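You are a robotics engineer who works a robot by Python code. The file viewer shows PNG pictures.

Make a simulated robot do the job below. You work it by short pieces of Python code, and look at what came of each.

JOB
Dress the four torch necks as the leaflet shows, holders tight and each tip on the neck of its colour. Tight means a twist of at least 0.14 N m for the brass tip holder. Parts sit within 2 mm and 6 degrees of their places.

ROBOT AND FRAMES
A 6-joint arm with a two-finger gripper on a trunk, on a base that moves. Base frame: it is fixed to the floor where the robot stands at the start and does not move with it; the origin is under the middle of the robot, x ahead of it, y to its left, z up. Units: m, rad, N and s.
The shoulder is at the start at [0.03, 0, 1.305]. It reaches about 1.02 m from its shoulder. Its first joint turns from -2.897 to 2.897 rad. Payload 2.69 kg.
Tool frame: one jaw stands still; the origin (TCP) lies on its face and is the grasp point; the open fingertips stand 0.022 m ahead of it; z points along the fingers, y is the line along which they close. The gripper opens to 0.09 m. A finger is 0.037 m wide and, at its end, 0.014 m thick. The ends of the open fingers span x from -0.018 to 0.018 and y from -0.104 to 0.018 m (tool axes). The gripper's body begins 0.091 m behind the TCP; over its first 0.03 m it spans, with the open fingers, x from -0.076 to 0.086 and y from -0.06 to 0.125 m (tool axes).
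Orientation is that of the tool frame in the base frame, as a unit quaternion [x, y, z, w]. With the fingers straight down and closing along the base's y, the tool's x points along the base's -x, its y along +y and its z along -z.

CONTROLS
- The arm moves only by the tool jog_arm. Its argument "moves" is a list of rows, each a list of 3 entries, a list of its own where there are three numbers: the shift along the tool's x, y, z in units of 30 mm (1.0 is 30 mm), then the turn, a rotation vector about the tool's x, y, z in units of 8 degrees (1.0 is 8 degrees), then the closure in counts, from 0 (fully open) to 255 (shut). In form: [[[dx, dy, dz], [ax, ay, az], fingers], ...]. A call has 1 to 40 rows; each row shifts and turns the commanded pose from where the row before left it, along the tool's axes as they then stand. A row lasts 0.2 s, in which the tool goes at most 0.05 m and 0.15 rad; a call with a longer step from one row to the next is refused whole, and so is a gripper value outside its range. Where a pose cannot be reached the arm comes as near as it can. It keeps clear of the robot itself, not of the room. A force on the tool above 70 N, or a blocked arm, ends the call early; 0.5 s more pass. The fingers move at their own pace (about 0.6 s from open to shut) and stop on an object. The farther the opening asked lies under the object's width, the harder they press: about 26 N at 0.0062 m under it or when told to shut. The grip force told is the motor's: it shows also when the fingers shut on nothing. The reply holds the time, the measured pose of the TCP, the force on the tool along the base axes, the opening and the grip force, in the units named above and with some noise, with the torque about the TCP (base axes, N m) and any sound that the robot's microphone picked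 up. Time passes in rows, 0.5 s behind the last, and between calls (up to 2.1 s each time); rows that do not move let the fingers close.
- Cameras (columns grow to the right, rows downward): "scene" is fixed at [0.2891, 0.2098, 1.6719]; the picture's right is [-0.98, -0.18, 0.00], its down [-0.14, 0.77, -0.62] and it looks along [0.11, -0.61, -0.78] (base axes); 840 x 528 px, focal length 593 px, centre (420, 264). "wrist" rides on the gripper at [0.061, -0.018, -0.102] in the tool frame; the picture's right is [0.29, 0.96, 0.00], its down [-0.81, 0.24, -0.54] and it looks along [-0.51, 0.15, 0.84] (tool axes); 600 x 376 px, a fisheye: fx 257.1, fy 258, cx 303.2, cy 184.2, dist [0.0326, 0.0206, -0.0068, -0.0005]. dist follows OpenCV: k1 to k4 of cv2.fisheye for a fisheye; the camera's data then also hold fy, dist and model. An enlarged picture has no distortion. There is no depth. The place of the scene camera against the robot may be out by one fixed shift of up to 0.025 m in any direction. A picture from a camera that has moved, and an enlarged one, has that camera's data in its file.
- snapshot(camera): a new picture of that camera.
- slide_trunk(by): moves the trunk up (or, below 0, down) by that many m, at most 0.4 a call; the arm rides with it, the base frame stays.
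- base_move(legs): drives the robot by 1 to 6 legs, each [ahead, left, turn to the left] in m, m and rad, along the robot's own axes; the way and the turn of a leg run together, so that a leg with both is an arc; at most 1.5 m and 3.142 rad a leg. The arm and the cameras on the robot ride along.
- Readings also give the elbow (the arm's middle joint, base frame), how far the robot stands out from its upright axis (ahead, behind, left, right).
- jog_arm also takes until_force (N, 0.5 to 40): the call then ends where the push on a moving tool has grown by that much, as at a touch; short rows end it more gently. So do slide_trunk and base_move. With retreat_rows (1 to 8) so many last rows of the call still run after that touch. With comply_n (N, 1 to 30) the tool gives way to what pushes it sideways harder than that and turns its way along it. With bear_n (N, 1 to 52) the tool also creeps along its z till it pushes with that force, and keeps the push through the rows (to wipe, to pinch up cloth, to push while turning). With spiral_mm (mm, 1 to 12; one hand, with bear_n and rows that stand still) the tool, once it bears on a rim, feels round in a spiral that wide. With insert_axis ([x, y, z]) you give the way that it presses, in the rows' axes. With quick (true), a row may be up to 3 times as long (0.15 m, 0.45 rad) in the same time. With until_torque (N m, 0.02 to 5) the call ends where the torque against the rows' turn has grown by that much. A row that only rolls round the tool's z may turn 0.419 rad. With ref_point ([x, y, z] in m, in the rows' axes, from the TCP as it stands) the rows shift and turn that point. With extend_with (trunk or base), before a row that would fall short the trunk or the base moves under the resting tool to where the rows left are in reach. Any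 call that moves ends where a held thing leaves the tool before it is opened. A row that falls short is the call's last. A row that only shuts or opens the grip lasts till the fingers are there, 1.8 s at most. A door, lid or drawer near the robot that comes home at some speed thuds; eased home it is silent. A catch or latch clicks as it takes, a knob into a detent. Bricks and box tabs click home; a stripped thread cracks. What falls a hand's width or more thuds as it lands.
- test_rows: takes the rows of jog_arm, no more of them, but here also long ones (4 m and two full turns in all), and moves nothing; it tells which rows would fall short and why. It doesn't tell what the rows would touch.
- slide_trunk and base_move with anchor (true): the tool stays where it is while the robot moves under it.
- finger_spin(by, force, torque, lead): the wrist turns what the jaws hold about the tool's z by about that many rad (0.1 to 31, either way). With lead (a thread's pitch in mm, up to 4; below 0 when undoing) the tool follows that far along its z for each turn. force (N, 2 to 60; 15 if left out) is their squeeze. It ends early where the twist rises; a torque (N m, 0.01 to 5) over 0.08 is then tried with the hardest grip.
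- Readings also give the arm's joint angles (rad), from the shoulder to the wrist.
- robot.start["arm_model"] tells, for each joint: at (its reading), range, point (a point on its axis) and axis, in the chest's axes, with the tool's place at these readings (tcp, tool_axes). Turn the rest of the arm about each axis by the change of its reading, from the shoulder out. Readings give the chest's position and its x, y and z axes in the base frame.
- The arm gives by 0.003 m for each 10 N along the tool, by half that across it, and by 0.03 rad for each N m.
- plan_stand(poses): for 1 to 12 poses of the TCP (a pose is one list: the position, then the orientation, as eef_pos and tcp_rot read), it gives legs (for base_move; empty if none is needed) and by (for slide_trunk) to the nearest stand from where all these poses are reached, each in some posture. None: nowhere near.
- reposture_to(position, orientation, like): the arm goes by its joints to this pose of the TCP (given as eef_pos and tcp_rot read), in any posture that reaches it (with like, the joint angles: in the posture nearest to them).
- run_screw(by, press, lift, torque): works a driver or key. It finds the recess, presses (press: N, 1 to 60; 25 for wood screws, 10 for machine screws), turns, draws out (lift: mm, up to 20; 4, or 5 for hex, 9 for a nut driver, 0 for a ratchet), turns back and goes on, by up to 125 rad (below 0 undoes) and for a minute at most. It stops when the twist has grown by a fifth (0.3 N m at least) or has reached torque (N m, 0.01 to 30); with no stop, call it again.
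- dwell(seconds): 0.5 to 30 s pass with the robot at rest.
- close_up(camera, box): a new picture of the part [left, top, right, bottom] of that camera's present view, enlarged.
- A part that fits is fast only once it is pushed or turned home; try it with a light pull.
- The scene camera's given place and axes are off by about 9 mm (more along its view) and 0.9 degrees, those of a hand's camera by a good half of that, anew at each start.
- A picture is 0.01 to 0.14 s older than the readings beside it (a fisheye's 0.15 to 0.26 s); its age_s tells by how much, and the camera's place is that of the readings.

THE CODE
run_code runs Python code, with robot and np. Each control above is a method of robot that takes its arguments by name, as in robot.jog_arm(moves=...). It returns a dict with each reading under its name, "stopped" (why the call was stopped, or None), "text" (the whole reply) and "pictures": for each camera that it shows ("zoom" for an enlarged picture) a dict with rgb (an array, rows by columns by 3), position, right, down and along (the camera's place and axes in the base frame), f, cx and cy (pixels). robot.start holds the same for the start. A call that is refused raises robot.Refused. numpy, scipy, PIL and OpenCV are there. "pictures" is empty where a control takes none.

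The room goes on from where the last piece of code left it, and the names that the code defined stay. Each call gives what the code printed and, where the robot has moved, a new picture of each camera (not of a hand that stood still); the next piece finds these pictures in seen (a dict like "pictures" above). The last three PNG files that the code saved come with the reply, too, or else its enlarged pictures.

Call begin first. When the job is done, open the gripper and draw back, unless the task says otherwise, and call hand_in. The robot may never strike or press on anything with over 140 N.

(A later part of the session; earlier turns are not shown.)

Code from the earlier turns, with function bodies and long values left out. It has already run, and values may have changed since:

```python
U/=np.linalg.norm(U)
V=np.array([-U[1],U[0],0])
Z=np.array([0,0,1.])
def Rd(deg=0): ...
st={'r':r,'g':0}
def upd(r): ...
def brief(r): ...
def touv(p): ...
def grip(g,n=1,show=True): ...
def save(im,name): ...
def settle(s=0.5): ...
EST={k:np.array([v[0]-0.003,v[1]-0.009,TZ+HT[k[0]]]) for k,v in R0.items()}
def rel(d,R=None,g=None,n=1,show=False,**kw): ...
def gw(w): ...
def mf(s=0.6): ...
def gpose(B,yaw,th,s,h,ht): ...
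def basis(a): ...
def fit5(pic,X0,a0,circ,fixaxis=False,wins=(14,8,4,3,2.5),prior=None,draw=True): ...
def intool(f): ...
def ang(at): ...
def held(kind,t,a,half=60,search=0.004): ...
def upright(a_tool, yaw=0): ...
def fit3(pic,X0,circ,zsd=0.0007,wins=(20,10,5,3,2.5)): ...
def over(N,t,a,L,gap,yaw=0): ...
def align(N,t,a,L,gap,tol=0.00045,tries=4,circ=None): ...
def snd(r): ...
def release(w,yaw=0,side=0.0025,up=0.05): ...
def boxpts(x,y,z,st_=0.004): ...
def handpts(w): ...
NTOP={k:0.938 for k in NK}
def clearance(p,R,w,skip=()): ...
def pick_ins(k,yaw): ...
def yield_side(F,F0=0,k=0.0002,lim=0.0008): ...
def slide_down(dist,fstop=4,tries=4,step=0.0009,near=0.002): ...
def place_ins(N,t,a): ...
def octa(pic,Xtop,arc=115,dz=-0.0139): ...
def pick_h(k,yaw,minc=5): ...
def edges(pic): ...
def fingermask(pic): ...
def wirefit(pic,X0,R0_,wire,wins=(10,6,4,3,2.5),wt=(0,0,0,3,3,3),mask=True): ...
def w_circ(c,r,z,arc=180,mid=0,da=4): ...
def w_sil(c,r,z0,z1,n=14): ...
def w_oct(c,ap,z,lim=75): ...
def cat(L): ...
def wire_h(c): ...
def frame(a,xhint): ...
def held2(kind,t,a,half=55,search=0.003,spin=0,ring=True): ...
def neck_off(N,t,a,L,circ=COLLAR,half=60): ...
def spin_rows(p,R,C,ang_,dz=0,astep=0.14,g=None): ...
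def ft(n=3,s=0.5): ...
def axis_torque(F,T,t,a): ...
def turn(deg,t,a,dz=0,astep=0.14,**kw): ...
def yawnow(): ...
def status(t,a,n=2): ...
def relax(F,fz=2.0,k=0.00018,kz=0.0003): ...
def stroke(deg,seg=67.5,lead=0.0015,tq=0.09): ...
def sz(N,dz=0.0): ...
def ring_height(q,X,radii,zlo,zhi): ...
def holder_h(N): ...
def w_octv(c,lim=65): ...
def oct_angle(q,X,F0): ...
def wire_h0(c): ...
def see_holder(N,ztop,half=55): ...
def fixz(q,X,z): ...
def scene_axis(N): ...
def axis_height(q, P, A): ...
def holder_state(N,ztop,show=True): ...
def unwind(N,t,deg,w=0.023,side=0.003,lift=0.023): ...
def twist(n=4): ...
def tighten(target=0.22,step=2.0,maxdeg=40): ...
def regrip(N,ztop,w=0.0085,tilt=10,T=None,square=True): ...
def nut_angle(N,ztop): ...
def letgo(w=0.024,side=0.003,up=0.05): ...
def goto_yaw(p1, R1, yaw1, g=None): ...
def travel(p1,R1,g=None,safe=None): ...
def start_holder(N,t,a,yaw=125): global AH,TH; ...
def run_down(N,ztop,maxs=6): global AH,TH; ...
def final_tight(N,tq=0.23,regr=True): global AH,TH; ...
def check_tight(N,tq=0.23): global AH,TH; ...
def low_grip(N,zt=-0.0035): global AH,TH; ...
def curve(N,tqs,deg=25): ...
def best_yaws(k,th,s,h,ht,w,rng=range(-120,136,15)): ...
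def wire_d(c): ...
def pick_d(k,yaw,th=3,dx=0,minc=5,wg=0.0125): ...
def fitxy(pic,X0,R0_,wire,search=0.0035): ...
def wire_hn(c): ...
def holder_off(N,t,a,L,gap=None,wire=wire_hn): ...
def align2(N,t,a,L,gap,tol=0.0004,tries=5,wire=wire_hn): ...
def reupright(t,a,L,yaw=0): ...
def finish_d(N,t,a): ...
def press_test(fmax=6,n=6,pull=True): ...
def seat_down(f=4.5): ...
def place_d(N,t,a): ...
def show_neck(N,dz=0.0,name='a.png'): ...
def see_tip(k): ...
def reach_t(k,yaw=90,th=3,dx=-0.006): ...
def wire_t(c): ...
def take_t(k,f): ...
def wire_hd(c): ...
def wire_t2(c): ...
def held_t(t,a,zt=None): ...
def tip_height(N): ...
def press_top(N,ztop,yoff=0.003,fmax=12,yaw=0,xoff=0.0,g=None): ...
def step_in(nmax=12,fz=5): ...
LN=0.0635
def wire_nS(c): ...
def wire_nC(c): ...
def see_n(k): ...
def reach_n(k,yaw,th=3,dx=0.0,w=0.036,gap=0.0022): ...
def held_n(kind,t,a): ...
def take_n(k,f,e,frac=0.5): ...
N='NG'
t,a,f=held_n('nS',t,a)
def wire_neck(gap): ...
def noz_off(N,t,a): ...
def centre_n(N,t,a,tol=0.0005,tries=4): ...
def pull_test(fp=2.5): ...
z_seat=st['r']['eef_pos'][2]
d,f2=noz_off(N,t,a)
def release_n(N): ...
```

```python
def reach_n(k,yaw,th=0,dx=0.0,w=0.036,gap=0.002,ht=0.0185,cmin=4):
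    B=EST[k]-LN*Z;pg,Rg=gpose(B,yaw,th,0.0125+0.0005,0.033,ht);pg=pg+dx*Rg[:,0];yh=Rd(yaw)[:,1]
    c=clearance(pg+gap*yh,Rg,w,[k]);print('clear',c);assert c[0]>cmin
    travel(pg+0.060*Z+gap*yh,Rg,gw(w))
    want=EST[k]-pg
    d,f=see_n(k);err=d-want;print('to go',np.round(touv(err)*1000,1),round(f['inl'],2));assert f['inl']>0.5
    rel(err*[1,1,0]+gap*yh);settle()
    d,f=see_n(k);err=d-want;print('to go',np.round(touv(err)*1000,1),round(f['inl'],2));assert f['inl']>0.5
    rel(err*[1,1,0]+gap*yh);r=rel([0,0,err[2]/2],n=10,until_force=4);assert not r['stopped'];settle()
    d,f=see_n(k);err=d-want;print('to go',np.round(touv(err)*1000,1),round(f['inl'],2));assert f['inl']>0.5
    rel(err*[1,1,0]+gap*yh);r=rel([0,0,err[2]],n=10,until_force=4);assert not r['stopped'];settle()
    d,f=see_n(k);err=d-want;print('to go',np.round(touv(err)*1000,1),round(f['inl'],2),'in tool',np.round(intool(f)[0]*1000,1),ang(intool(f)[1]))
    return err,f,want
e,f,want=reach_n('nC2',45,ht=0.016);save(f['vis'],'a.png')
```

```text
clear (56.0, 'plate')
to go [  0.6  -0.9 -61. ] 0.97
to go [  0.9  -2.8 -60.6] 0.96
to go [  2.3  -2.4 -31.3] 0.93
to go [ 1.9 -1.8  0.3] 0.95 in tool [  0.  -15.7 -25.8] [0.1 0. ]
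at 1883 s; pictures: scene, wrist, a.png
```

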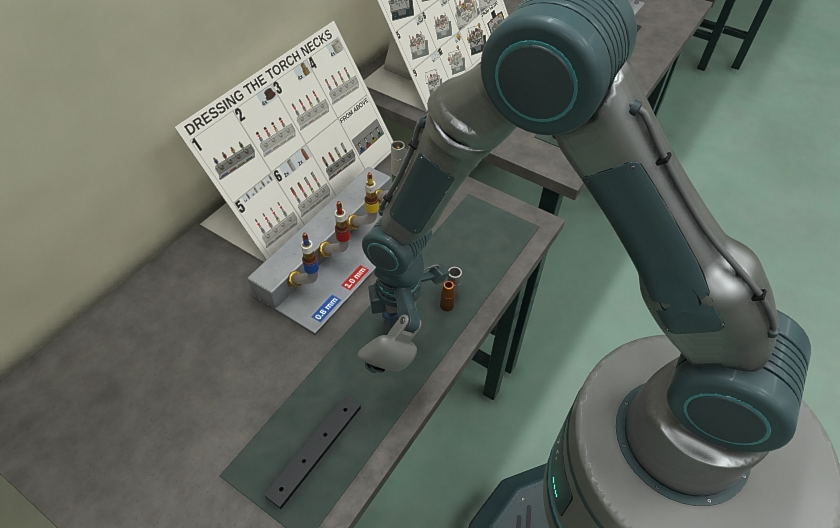

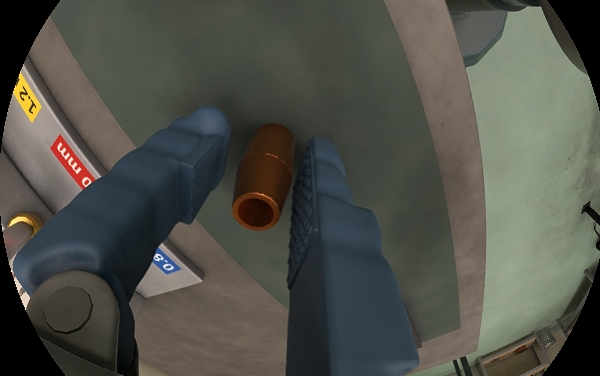

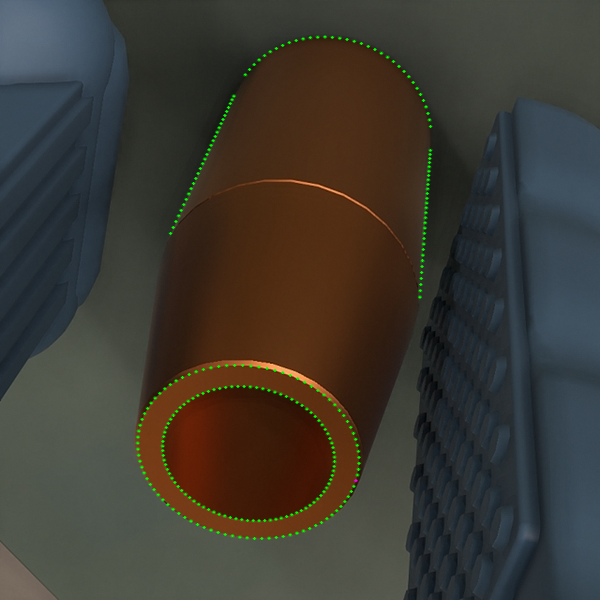

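```python
t,a,f=take_n('nC2',f,e,frac=0.9);save(f['vis'],'a.png')
```

```text
t=1884.8 p=[0.4182, -0.3361, 0.8226] F=[-1.1, -0.9, 0.7] T=[-0.03, 0.04, -0.02] w=0.0237 gf=26.3 stop=None
[-1.56 -0.36  1.  ]
t=1887.6 p=[0.4176, -0.3384, 0.834] F=[-0.1, 0.2, -0.9] T=[0.01, -0.03, -0.01] w=0.0237 gf=25.3 stop=None
held [ -0.17 -11.53 -25.53] [0.1 0.3] world axis [-0.5 -0.1] 0.9
at 1889 s; pictures: scene, wrist, a.png
```

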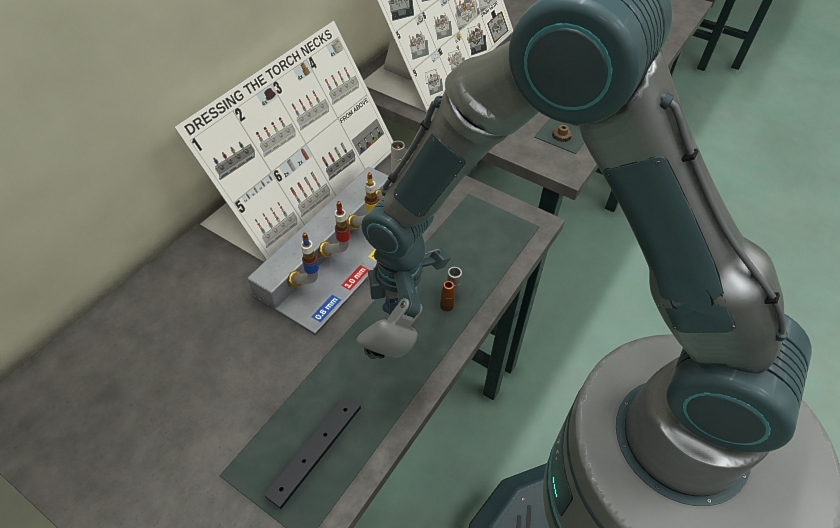

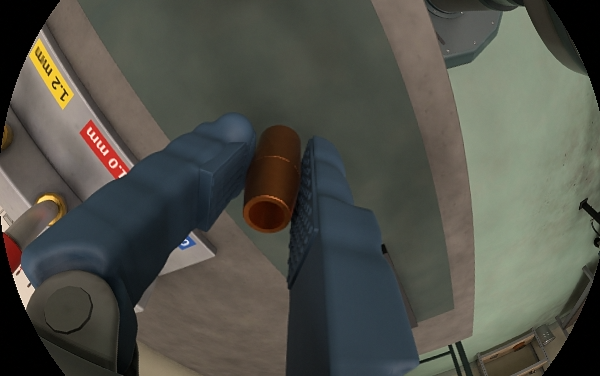

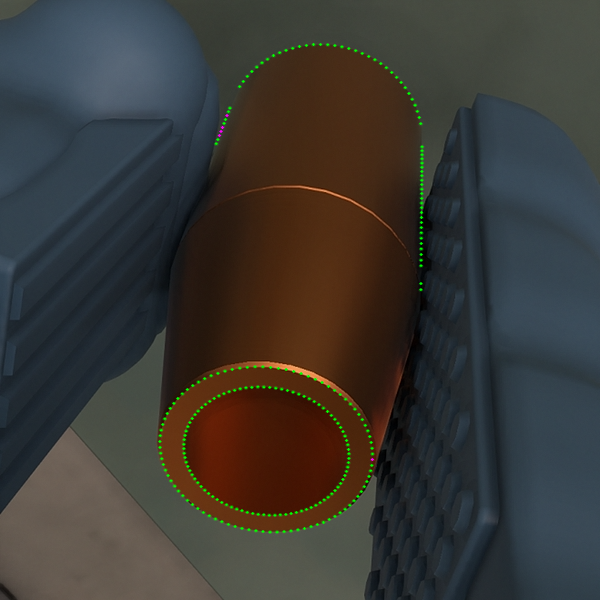

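```python
def bring_n(N,kind,t,a):
    p1,R1=over(N,t,a,LN,0.043+0.012);print(clearance(p1-0.073*Z,R1,0.036,[N]))
    travel(p1,R1)
    t,a,f=held_n(kind,t,a);assert f['inl']>0.6
    d,f1=centre_n(N,t,a,0.001)
    r=rel([0,0,d[2]+0.004],n=20,until_force=3,show=True);settle()
    d,f2=centre_n(N,t,a)
    save(np.hstack([f['vis'],f2['vis']]),'a.png');return t,a,d
N='NR';t,a,d=bring_n(N,'nC',t,a)
```

```text
(16.3, 'NY')
held [ -0.15 -11.53 -25.56] [0.1 0.2] world axis [-0.  -0.1] 0.92
 off [ -1.84  -0.25 -38.18] 0.9
 off [  0.29  -0.19 -38.68] 0.89
t=1900.1 p=[0.5492, -0.4534, 0.9963] F=[0.1, 0.4, -1.4] T=[0.01, -0.01, 0.03] w=0.0237 gf=25.9 stop=None
 off [ 0.15 -0.3  -4.25] 0.84
at 1901 s; pictures: scene, wrist, a.png
```

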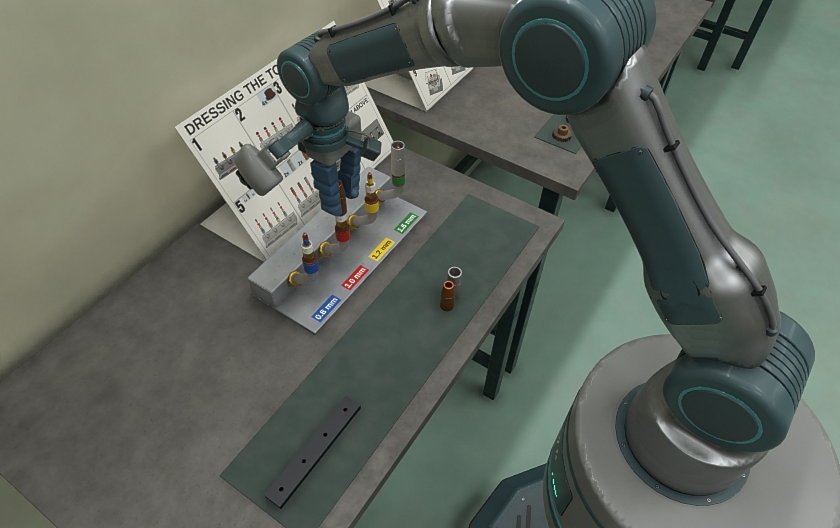

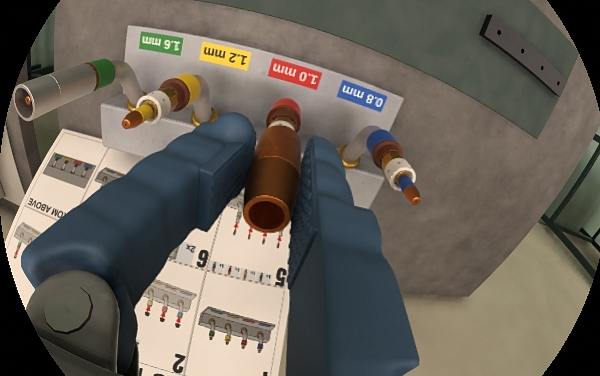

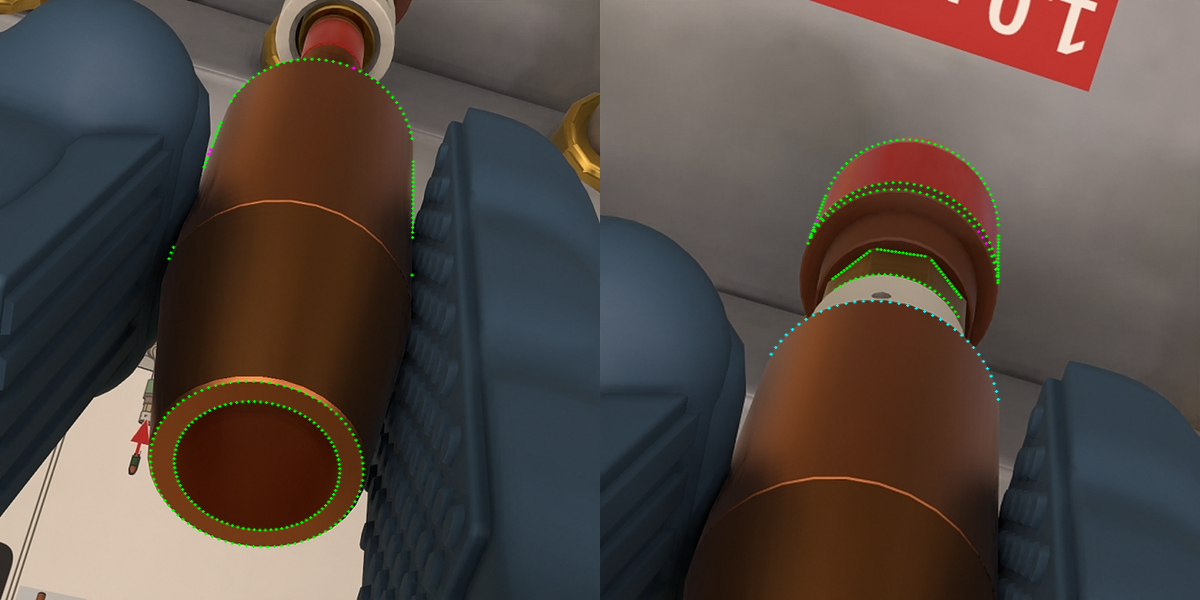

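```python
r=rel([0,0,d[2]-0.020],n=28,until_force=3,show=True);F=mf();print(np.round(touv(F),1))
d,f2=noz_off(N,t,a);save(f2['vis'],'a.png')
```

```text
t=1906.6 p=[0.5477, -0.4528, 0.9717] F=[-0.3, -0.5, -1.2] T=[-0.02, 0.01, -0.03] w=0.0237 gf=26.0 stop=None
[-0.1 -1.4 -0.5]
 off [ 0.2  -0.02 21.47] 0.75
at 1907 s; pictures: scene, wrist, a.png
```

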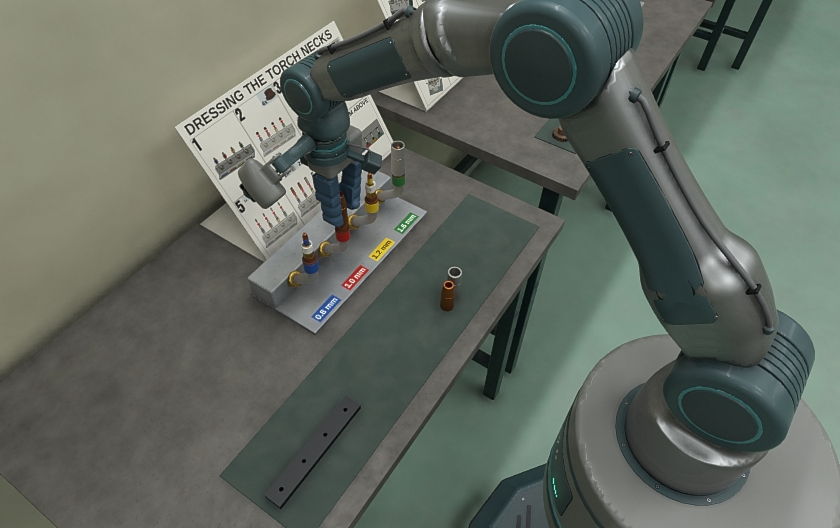

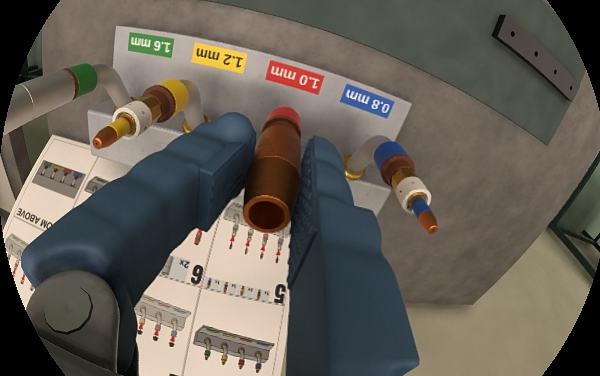

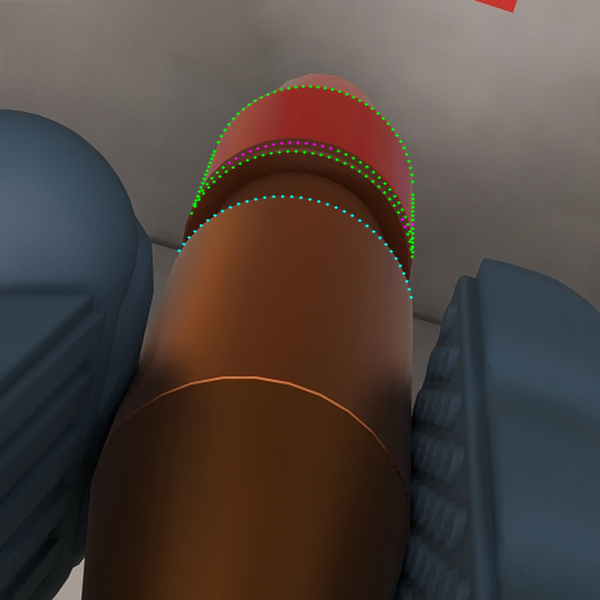

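```python
grip(255,show=False)
F=step_in(24,15)
d,f2=noz_off(N,t,a);save(f2['vis'],'a.png')
```

```text
[ 0.   0.3 -0. ] 0.9712 []
   [0.2 1.  1.1] 0.9694 []
   [0.9 0.1 1.6] 0.9691 []
   [ 1.3 -0.9  2.9] 0.9686 []
   [-1.4 -1.2  1.4] 0.9677 []
   [0.  0.3 2.3] 0.9677 []
   [ 0.7 -0.6  1.3] 0.9657 []
   [0.2 0.9 2.2] 0.965 []
   [0.4 1.2 3.1] 0.9644 []
   [-0.6  1.1  4.5] 0.9633 []
   [-0.5  1.5  5.3] 0.963 []
   [ 0.4 -0.5  7.2] 0.963 []
   [-1.   1.3  8.8] 0.9627 []
   [-0.7 -0.3  9.6] 0.9625 []
   [-0.8 -0.9 11.3] 0.961 []
   [ 0.1 -0.7  7.6] 0.959 []
   [-0.1 -0.9  8.1] 0.9578 []
   [ 1.6 -2.9  8.4] 0.958 []
   [-0.2 -1.2 10.1] 0.958 []
   [ 1.3  0.8 12.5] 0.958 []
   [-1.2 -0.8 14.6] 0.958 []
   [-3.2  0.8 17.1] 0.958 []
 off [ 0.67  0.12 34.66] 0.84
at 1932 s; pictures: scene, wrist, a.png
```

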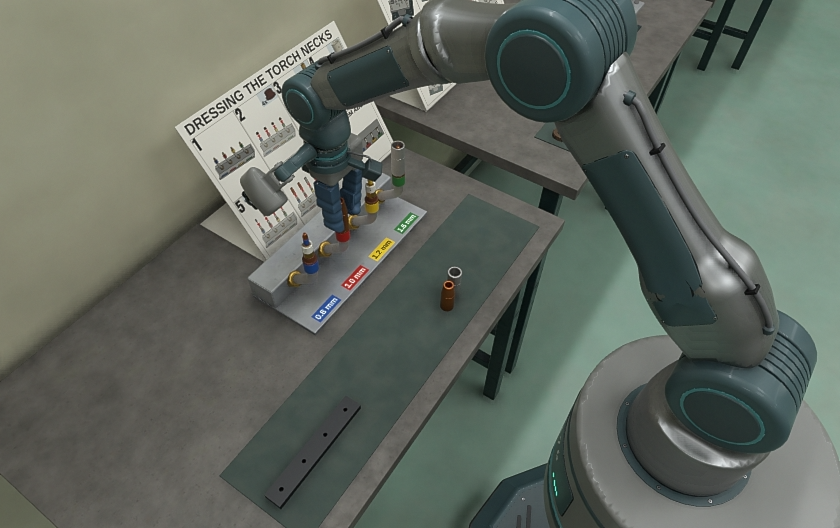

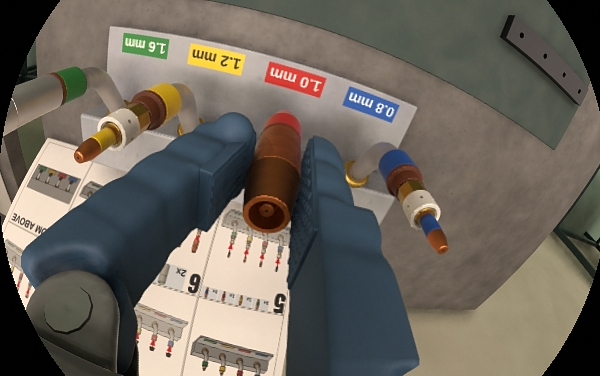

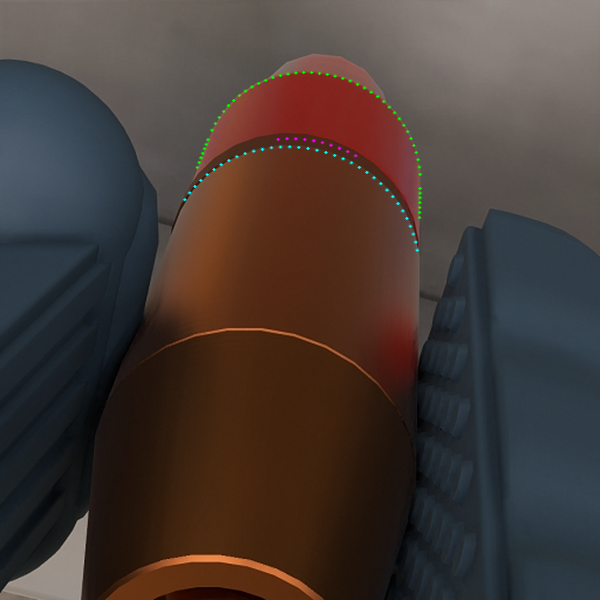

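```python
_upd0=globals().get('_upd0',upd)
def upd(r):
    for l in r['text'].split('\n'):
        if 'heard' in l: print('   <<',l)
    return _upd0(r)
z_seat=st['r']['eef_pos'][2]
pull_test(3.5)
d,f2=noz_off(N,t,a);save(f2['vis'],'a.png')
```

```text
pull [ 0.9  1.1 -4.1] z 0.9582 seat z 0.958
 off [ 0.51  0.07 35.06] 1.0
at 1940 s; pictures: scene, wrist, a.png
```

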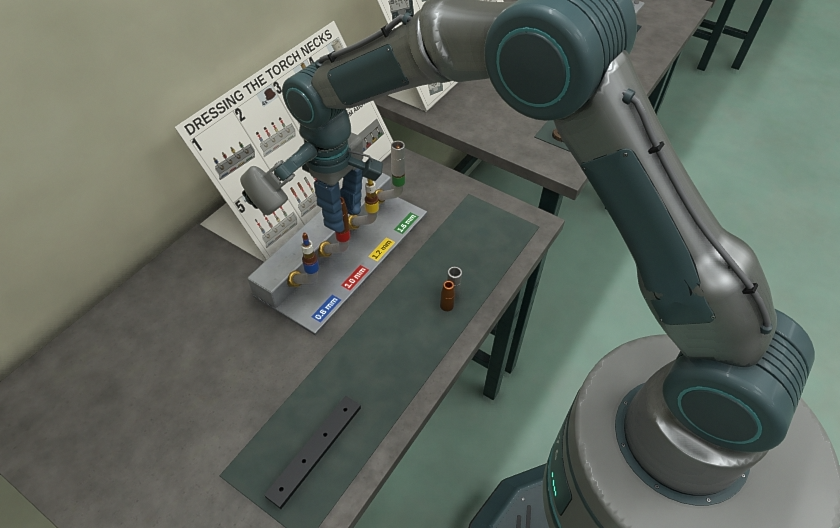

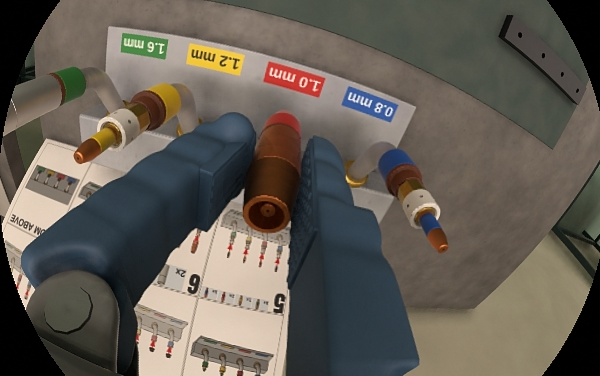

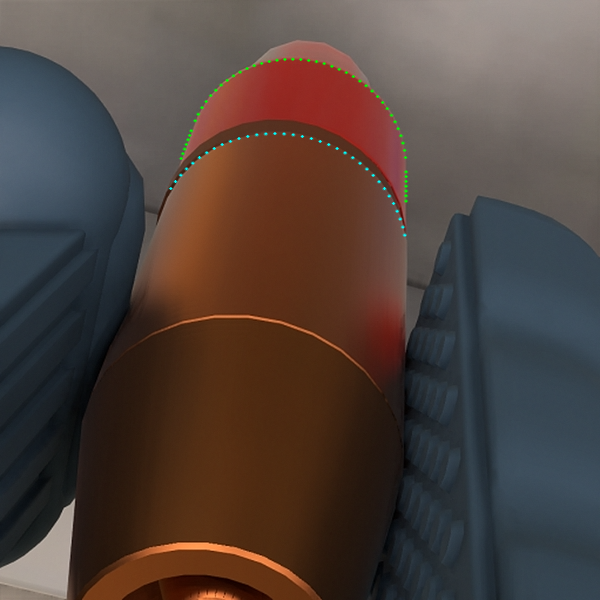

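```python
release_n(N)
rel(-0.04*V+0.02*U,n=3);settle()
show_neck(N,0.005,'b.png')
for yaw in (85,90,95,100,105,110):
    out=[]
    for dx in (0,0.003,0.006):
        pg,Rg=gpose(EST['nC1']-LN*Z,yaw,0,0.013,0.033,0.016);pg=pg+dx*Rg[:,0]
        out.append((clearance(pg+0.002*Rg[:,1],Rg,0.036,['nC1'])[0],clearance(pg,Rg,0.024,['nC1'])[0]))
    print(yaw,out)
```

```text
[ 0.4  1.2 -1.9]
[ 0.  -0.2 -0.2]
[] t=1946.0 p=[0.5492, -0.4497, 1.0064] F=[0.3, -0.1, 0.0] T=[0.02, -0.02, -0.02] w=0.0362 gf=0.0 stop=None
85 [(2.2, -6.6), (1.6, -8.2), (1.7, -8.1)]
90 [(4.9, -4.2), (4.3, -5.6), (4.2, -5.7)]
95 [(7.5, -1.8), (6.9, -2.9), (6.5, -3.2)]
100 [(7.0, 0.6), (5.4, -0.3), (4.1, -0.5)]
105 [(4.9, 3.0), (3.1, 1.5), (1.6, -0.2)]
110 [(2.9, 1.6), (0.8, -0.7), (-0.9, -2.6)]
at 1949 s; pictures: scene, wrist, b.png
```

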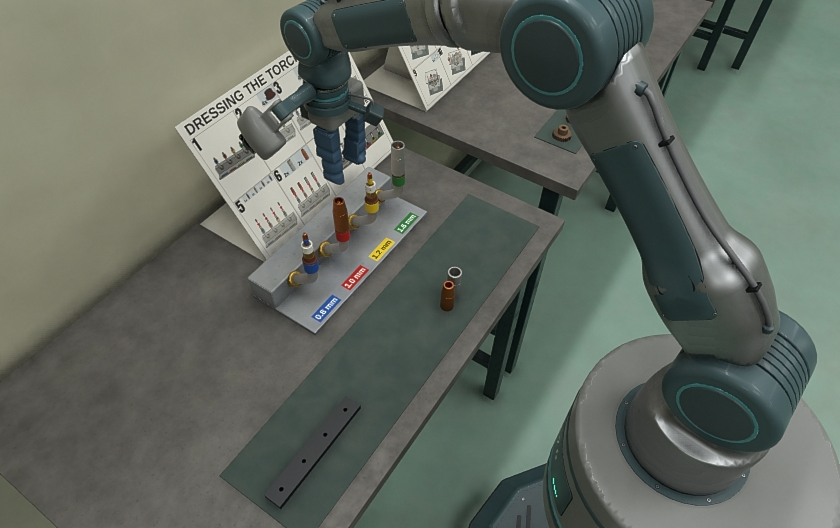

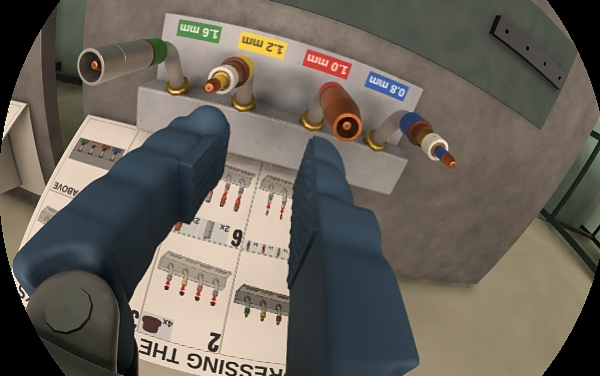

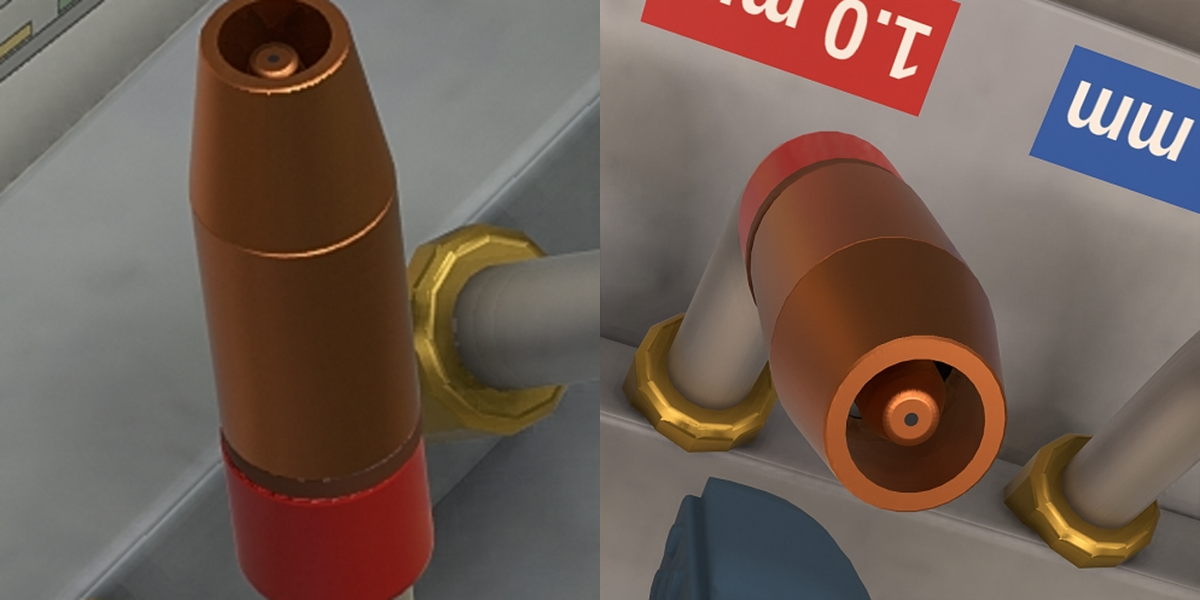

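```python
for yaw in (95,100,103,106,110):
    out=[]
    for dx in (0,0.004,0.006,0.008):
        pg,Rg=gpose(EST['nS1']-LN*Z,yaw,0,0.013,0.033,0.0185);pg=pg+dx*Rg[:,0]
        out.append((clearance(pg+0.002*Rg[:,1],Rg,0.036,['nS1'])[0],clearance(pg,Rg,0.024,['nS1'])[0]))
    print(yaw,out)
```

```text
95 [(4.2, 2.9), (7.3, 5.6), (8.9, 6.7), (10.6, 7.9)]
100 [(6.3, 1.5), (9.1, 3.4), (10.6, 4.7), (12.2, 6.1)]
103 [(7.6, -0.0), (10.2, 2.2), (11.6, 3.5), (12.6, 5.0)]
106 [(7.9, -1.5), (9.3, 0.9), (10.2, 2.4), (11.3, 4.0)]
110 [(5.8, -3.4), (7.3, -0.7), (8.3, 0.9), (9.4, 2.6)]
at 1949 s; pictures: none, as the robot has not moved
```

```python
e,f,want=reach_n('nS1',95,dx=0.006);save(f['vis'],'a.png')
```

```text
clear (8.9, 'nC1')
to go [  0.9  -1.5 -60.7] 0.99
to go [  2.1  -0.4 -60.8] 0.99
to go [  0.9   0.3 -31.2] 0.97
to go [ 2.8 -0.1  0.8] 0.99 in tool [ -5.6 -15.7 -23.8] [0.1 0. ]
at 1964 s; pictures: scene, wrist, a.png
```

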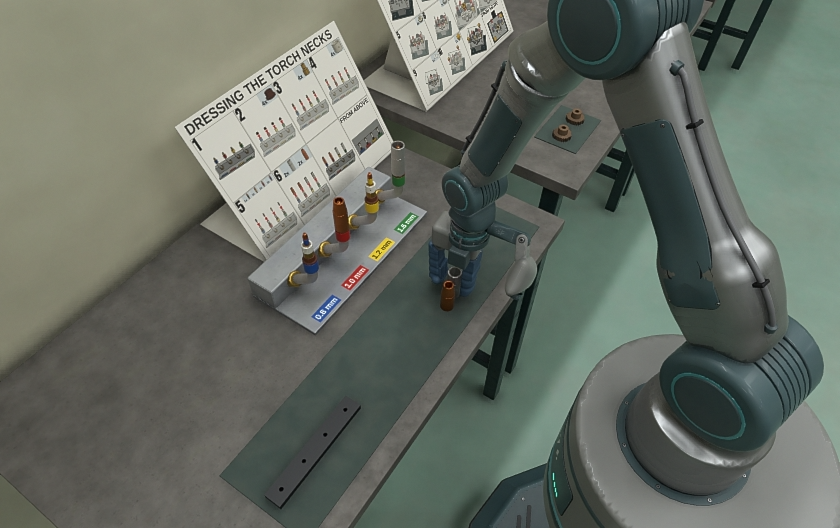

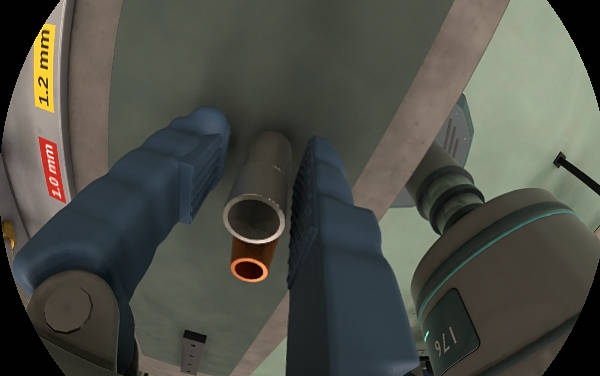

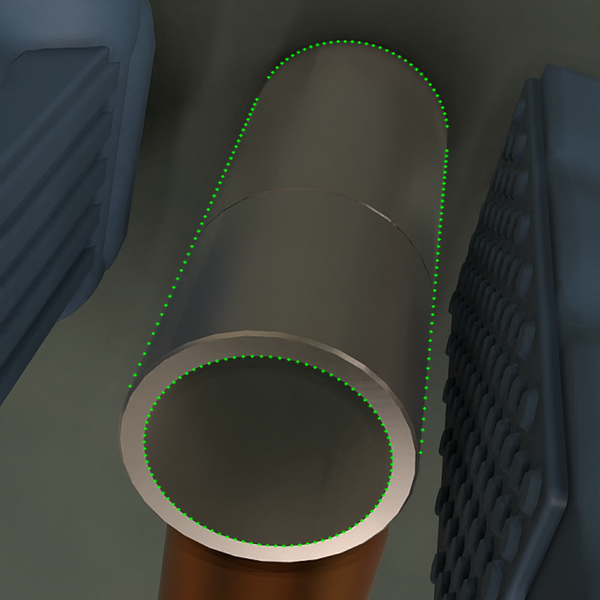

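```python
t,a,f=take_n('nS1',f,e,frac=0.9);rel(-0.015*V+0.01*Z,n=3);settle();save(f['vis'],'a.png')
```

```text
t=1965.5 p=[0.3266, -0.4617, 0.8244] F=[-1.7, -0.1, 1.1] T=[-0.03, 0.01, 0.0] w=0.0238 gf=25.6 stop=None
[-0.89 -0.5   1.21]
t=1968.6 p=[0.3264, -0.4626, 0.8341] F=[0.3, -0.7, 0.4] T=[-0.01, 0.01, 0.0] w=0.0238 gf=25.7 stop=None
held [ -6.36 -12.02 -23.65] [-0.2 -0.1] world axis [0.  0.1] 0.98
at 1972 s; pictures: scene, wrist, a.png
```

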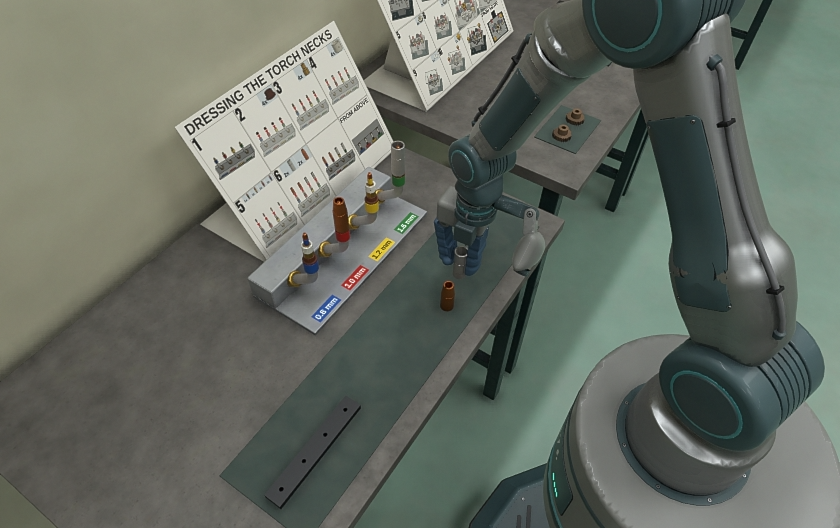

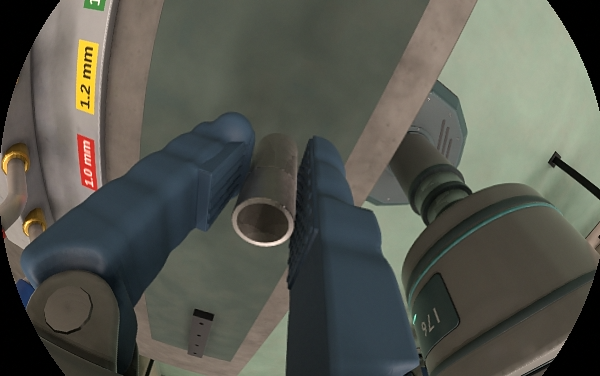

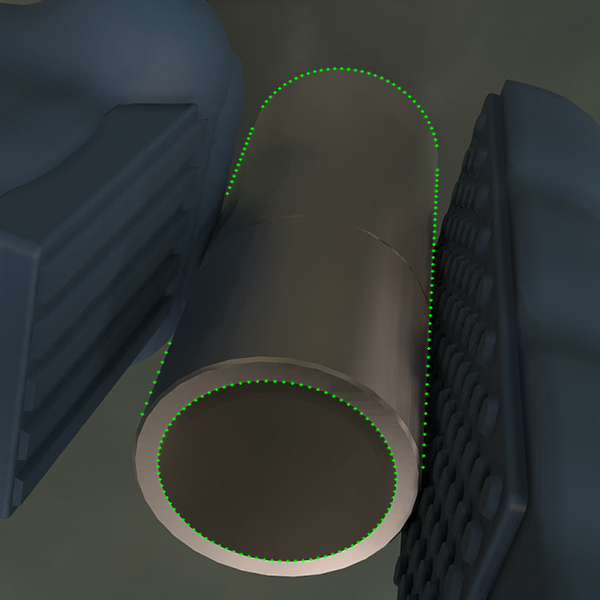

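```python
N='NY';t,a,d=bring_n(N,'nS',t,a)
```

```text
(16.8, 'NG')
held [ -6.35 -12.05 -23.58] [-0.2 -0.2] world axis [ 0.1 -0.1] 0.96
 off [ -2.02  -1.86 -38.81] 0.86
 off [ -0.58  -0.35 -37.47] 0.86
t=1983.8 p=[0.5086, -0.5276, 0.9976] F=[-0.1, 0.4, -0.8] T=[0.01, -0.04, 0.0] w=0.0238 gf=25.0 stop=None
 off [ 0.76 -0.84 -3.11] 0.77
 off [-0.56 -0.26 -3.53] 0.74
 off [-0.56 -0.33 -3.53] 0.75
 off [ 0.13  0.6  -4.05] 0.79
 off [ 0.16  0.61 -4.05] 0.78
at 1988 s; pictures: scene, wrist, a.png
```

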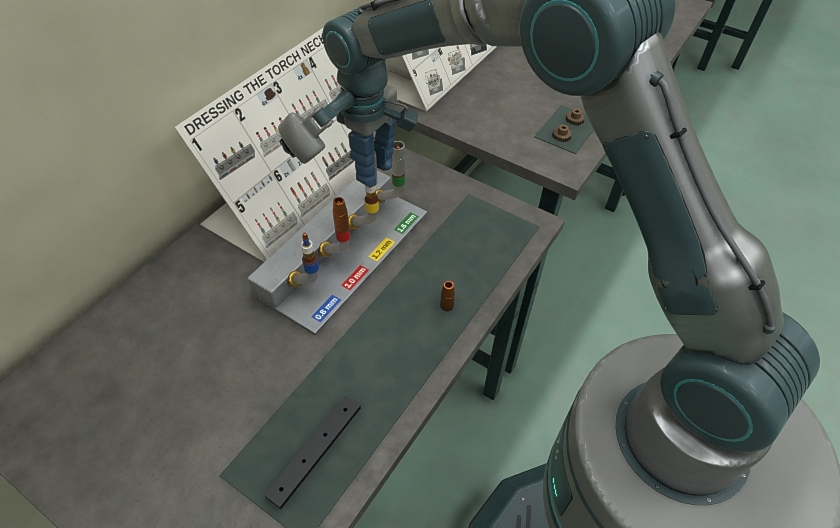

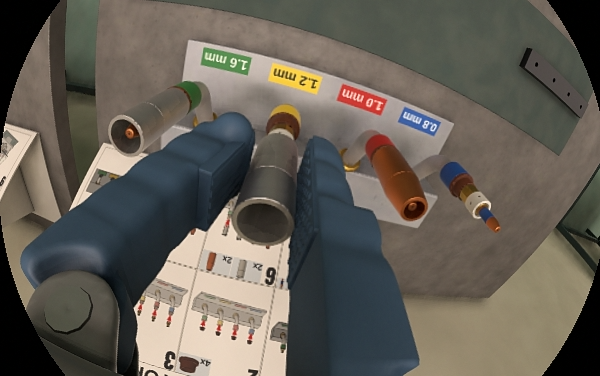

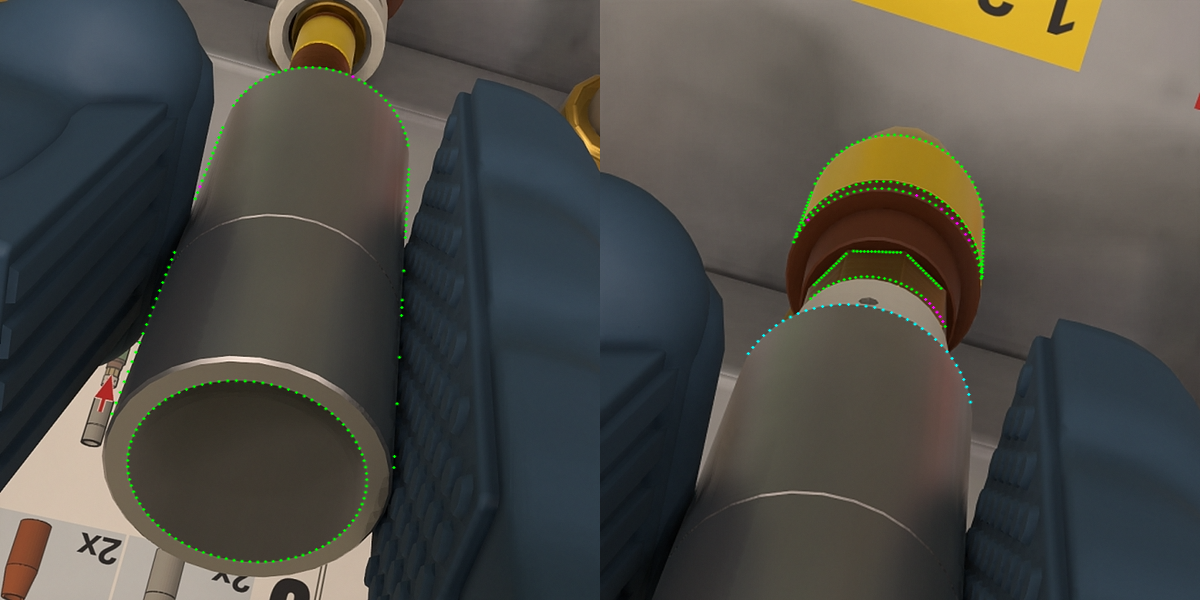

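```python
r=rel([0,0,d[2]-0.020],n=28,until_force=3,show=True);F=mf();print(np.round(touv(F),1))
d,f2=noz_off(N,t,a);save(f2['vis'],'a.png')
```

```text
t=1993.5 p=[0.5087, -0.5281, 0.9733] F=[-0.7, 0.2, -1.0] T=[0.03, -0.01, 0.01] w=0.0238 gf=25.9 stop=None
[ 0.1  0.7 -1. ]
 off [ 0.33  0.13 20.91] 0.72
at 1994 s; pictures: scene, wrist, a.png
```

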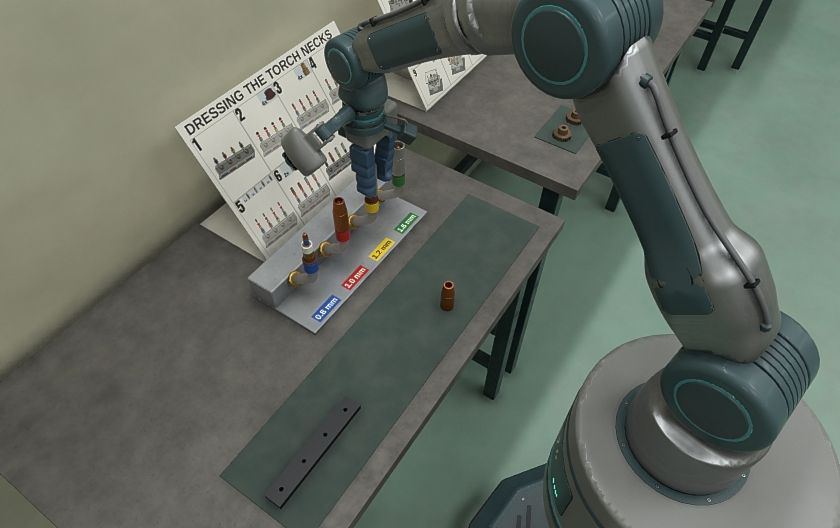

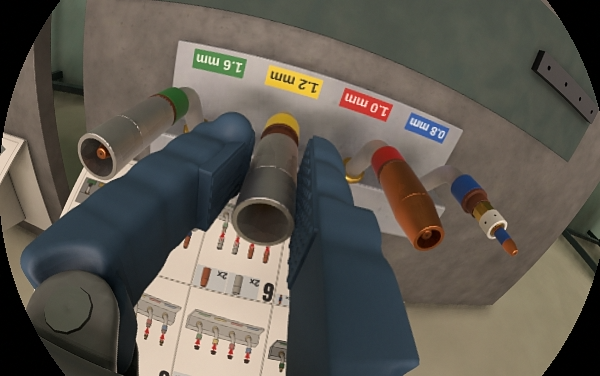

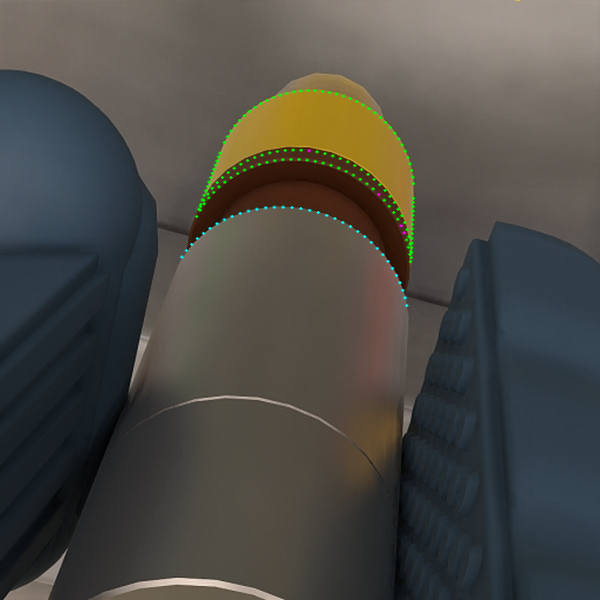

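```python
grip(255,show=False)
F=step_in(25,15)
d,f2=noz_off(N,t,a)
if d[2]>0.034:
    z_seat=st['r']['eef_pos'][2];pull_test(3.0);d,f2=noz_off(N,t,a)
save(f2['vis'],'a.png')
```

```text
[0.3 0.8 0.6] 0.9722 []
   [-1.2 -0.4  1.3] 0.9707 []
   [ 1.  -2.2  2.4] 0.9711 []
   [-0.   0.2  3.4] 0.9708 []
   [0.2 0.4 1.8] 0.9679 []
   [-0.2  0.8  1.9] 0.9678 []
   [-0.1  1.5  1.9] 0.9674 []
   [-0.1  1.   2.3] 0.9673 []
   [-0.2  1.1  3.4] 0.9656 []
   [-0.6  1.5  5.1] 0.9651 []
   [-0.4  1.6  5.6] 0.9655 []
   [0.1 0.6 8.2] 0.9647 []
   [-0.1 -0.4  9.5] 0.9643 []
   [ 0.1 -0.4  9.6] 0.9642 []
   [-0.3 -0.2  8.1] 0.9608 []
   << heard: snap
   [-0.8 -0.1  8.4] 0.9608 []
   [-0.1 -0.5  8.2] 0.9608 []
   [-0.7 -0.1 10.6] 0.9589 []
   [-1.3  0.1 12.6] 0.9588 []
   [-1.5  0.1 14.9] 0.9588 []
   [-2.4  0.4 17. ] 0.9588 []
 off [-0.51  0.14 35.46] 1.0
pull [ 0.5  0.1 -4. ] z 0.959 seat z 0.9588
 off [-0.31  0.12 34.66] 0.96
at 2026 s; pictures: scene, wrist, a.png
```

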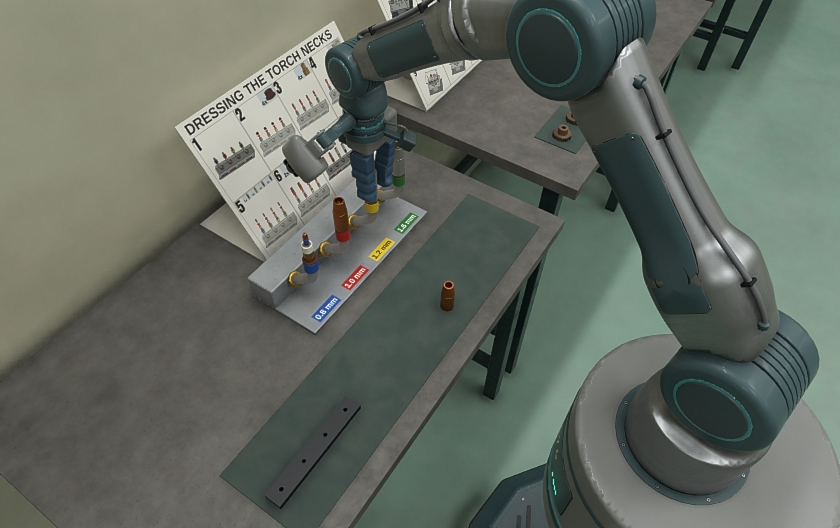

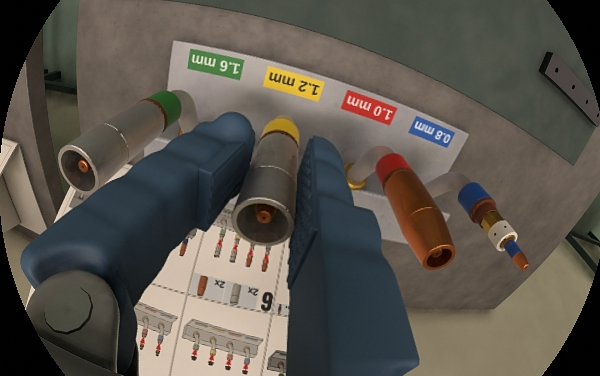

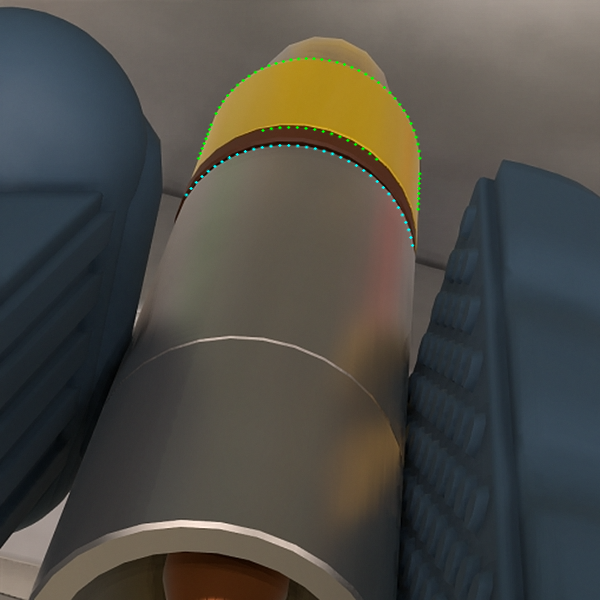

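```python
def reseat():
    for i in range(9):
        rel([0,0,-0.0015]);F=mf()
        if np.hypot(*F[:2])>2:yield_side(F)
        if F[2]>11:break
    print('reseat',np.round(F,1),st['r']['eef_pos'][2])
    for i in range(9):
        rel([0,0,0.0015]);F=mf()
        if F[2]<4:break
def release_n(N):
    F=mf();yield_side(F);print(np.round(mf(),1))
    yh=Rd(yawnow())[:,1];grip(gw(0.036),show=False);rel(yh*0.003);print(np.round(mf(),1))
    r=rel([0,0,0.05],n=10,until_force=4);print(snd(r),brief(r));assert not r['stopped']
    rel([0,0,0.02],n=1);NTOP[N]=0.984;settle()
reseat();release_n(N)
rel(-0.04*V+0.02*U,n=3);settle()
show_neck(N,0.005,'b.png')
e,f,want=reach_n('nC1',45,ht=0.016);save(f['vis'],'a.png')
```

```text
reseat [-1.1  0.7 14.1] 0.9588
[ 0.7 -0.   1.6]
[0.  0.1 0. ]
[] t=2040.8 p=[0.5107, -0.5261, 1.0081] F=[0.9, 0.0, 0.3] T=[0.03, -0.01, 0.0] w=0.036 gf=0.0 stop=None
clear (91.7, 'plate')
to go [  0.1  -1.7 -58.8] 0.96
to go [  1.2  -1.  -58.6] 0.94
to go [  2.3  -1.1 -30. ] 0.87
to go [ 1.5 -1.4 -0.2] 0.93 in tool [  0.1 -15.1 -25.3] [ 0.2 -0.1]
at 2057 s; pictures: scene, wrist, b.png, a.png
```

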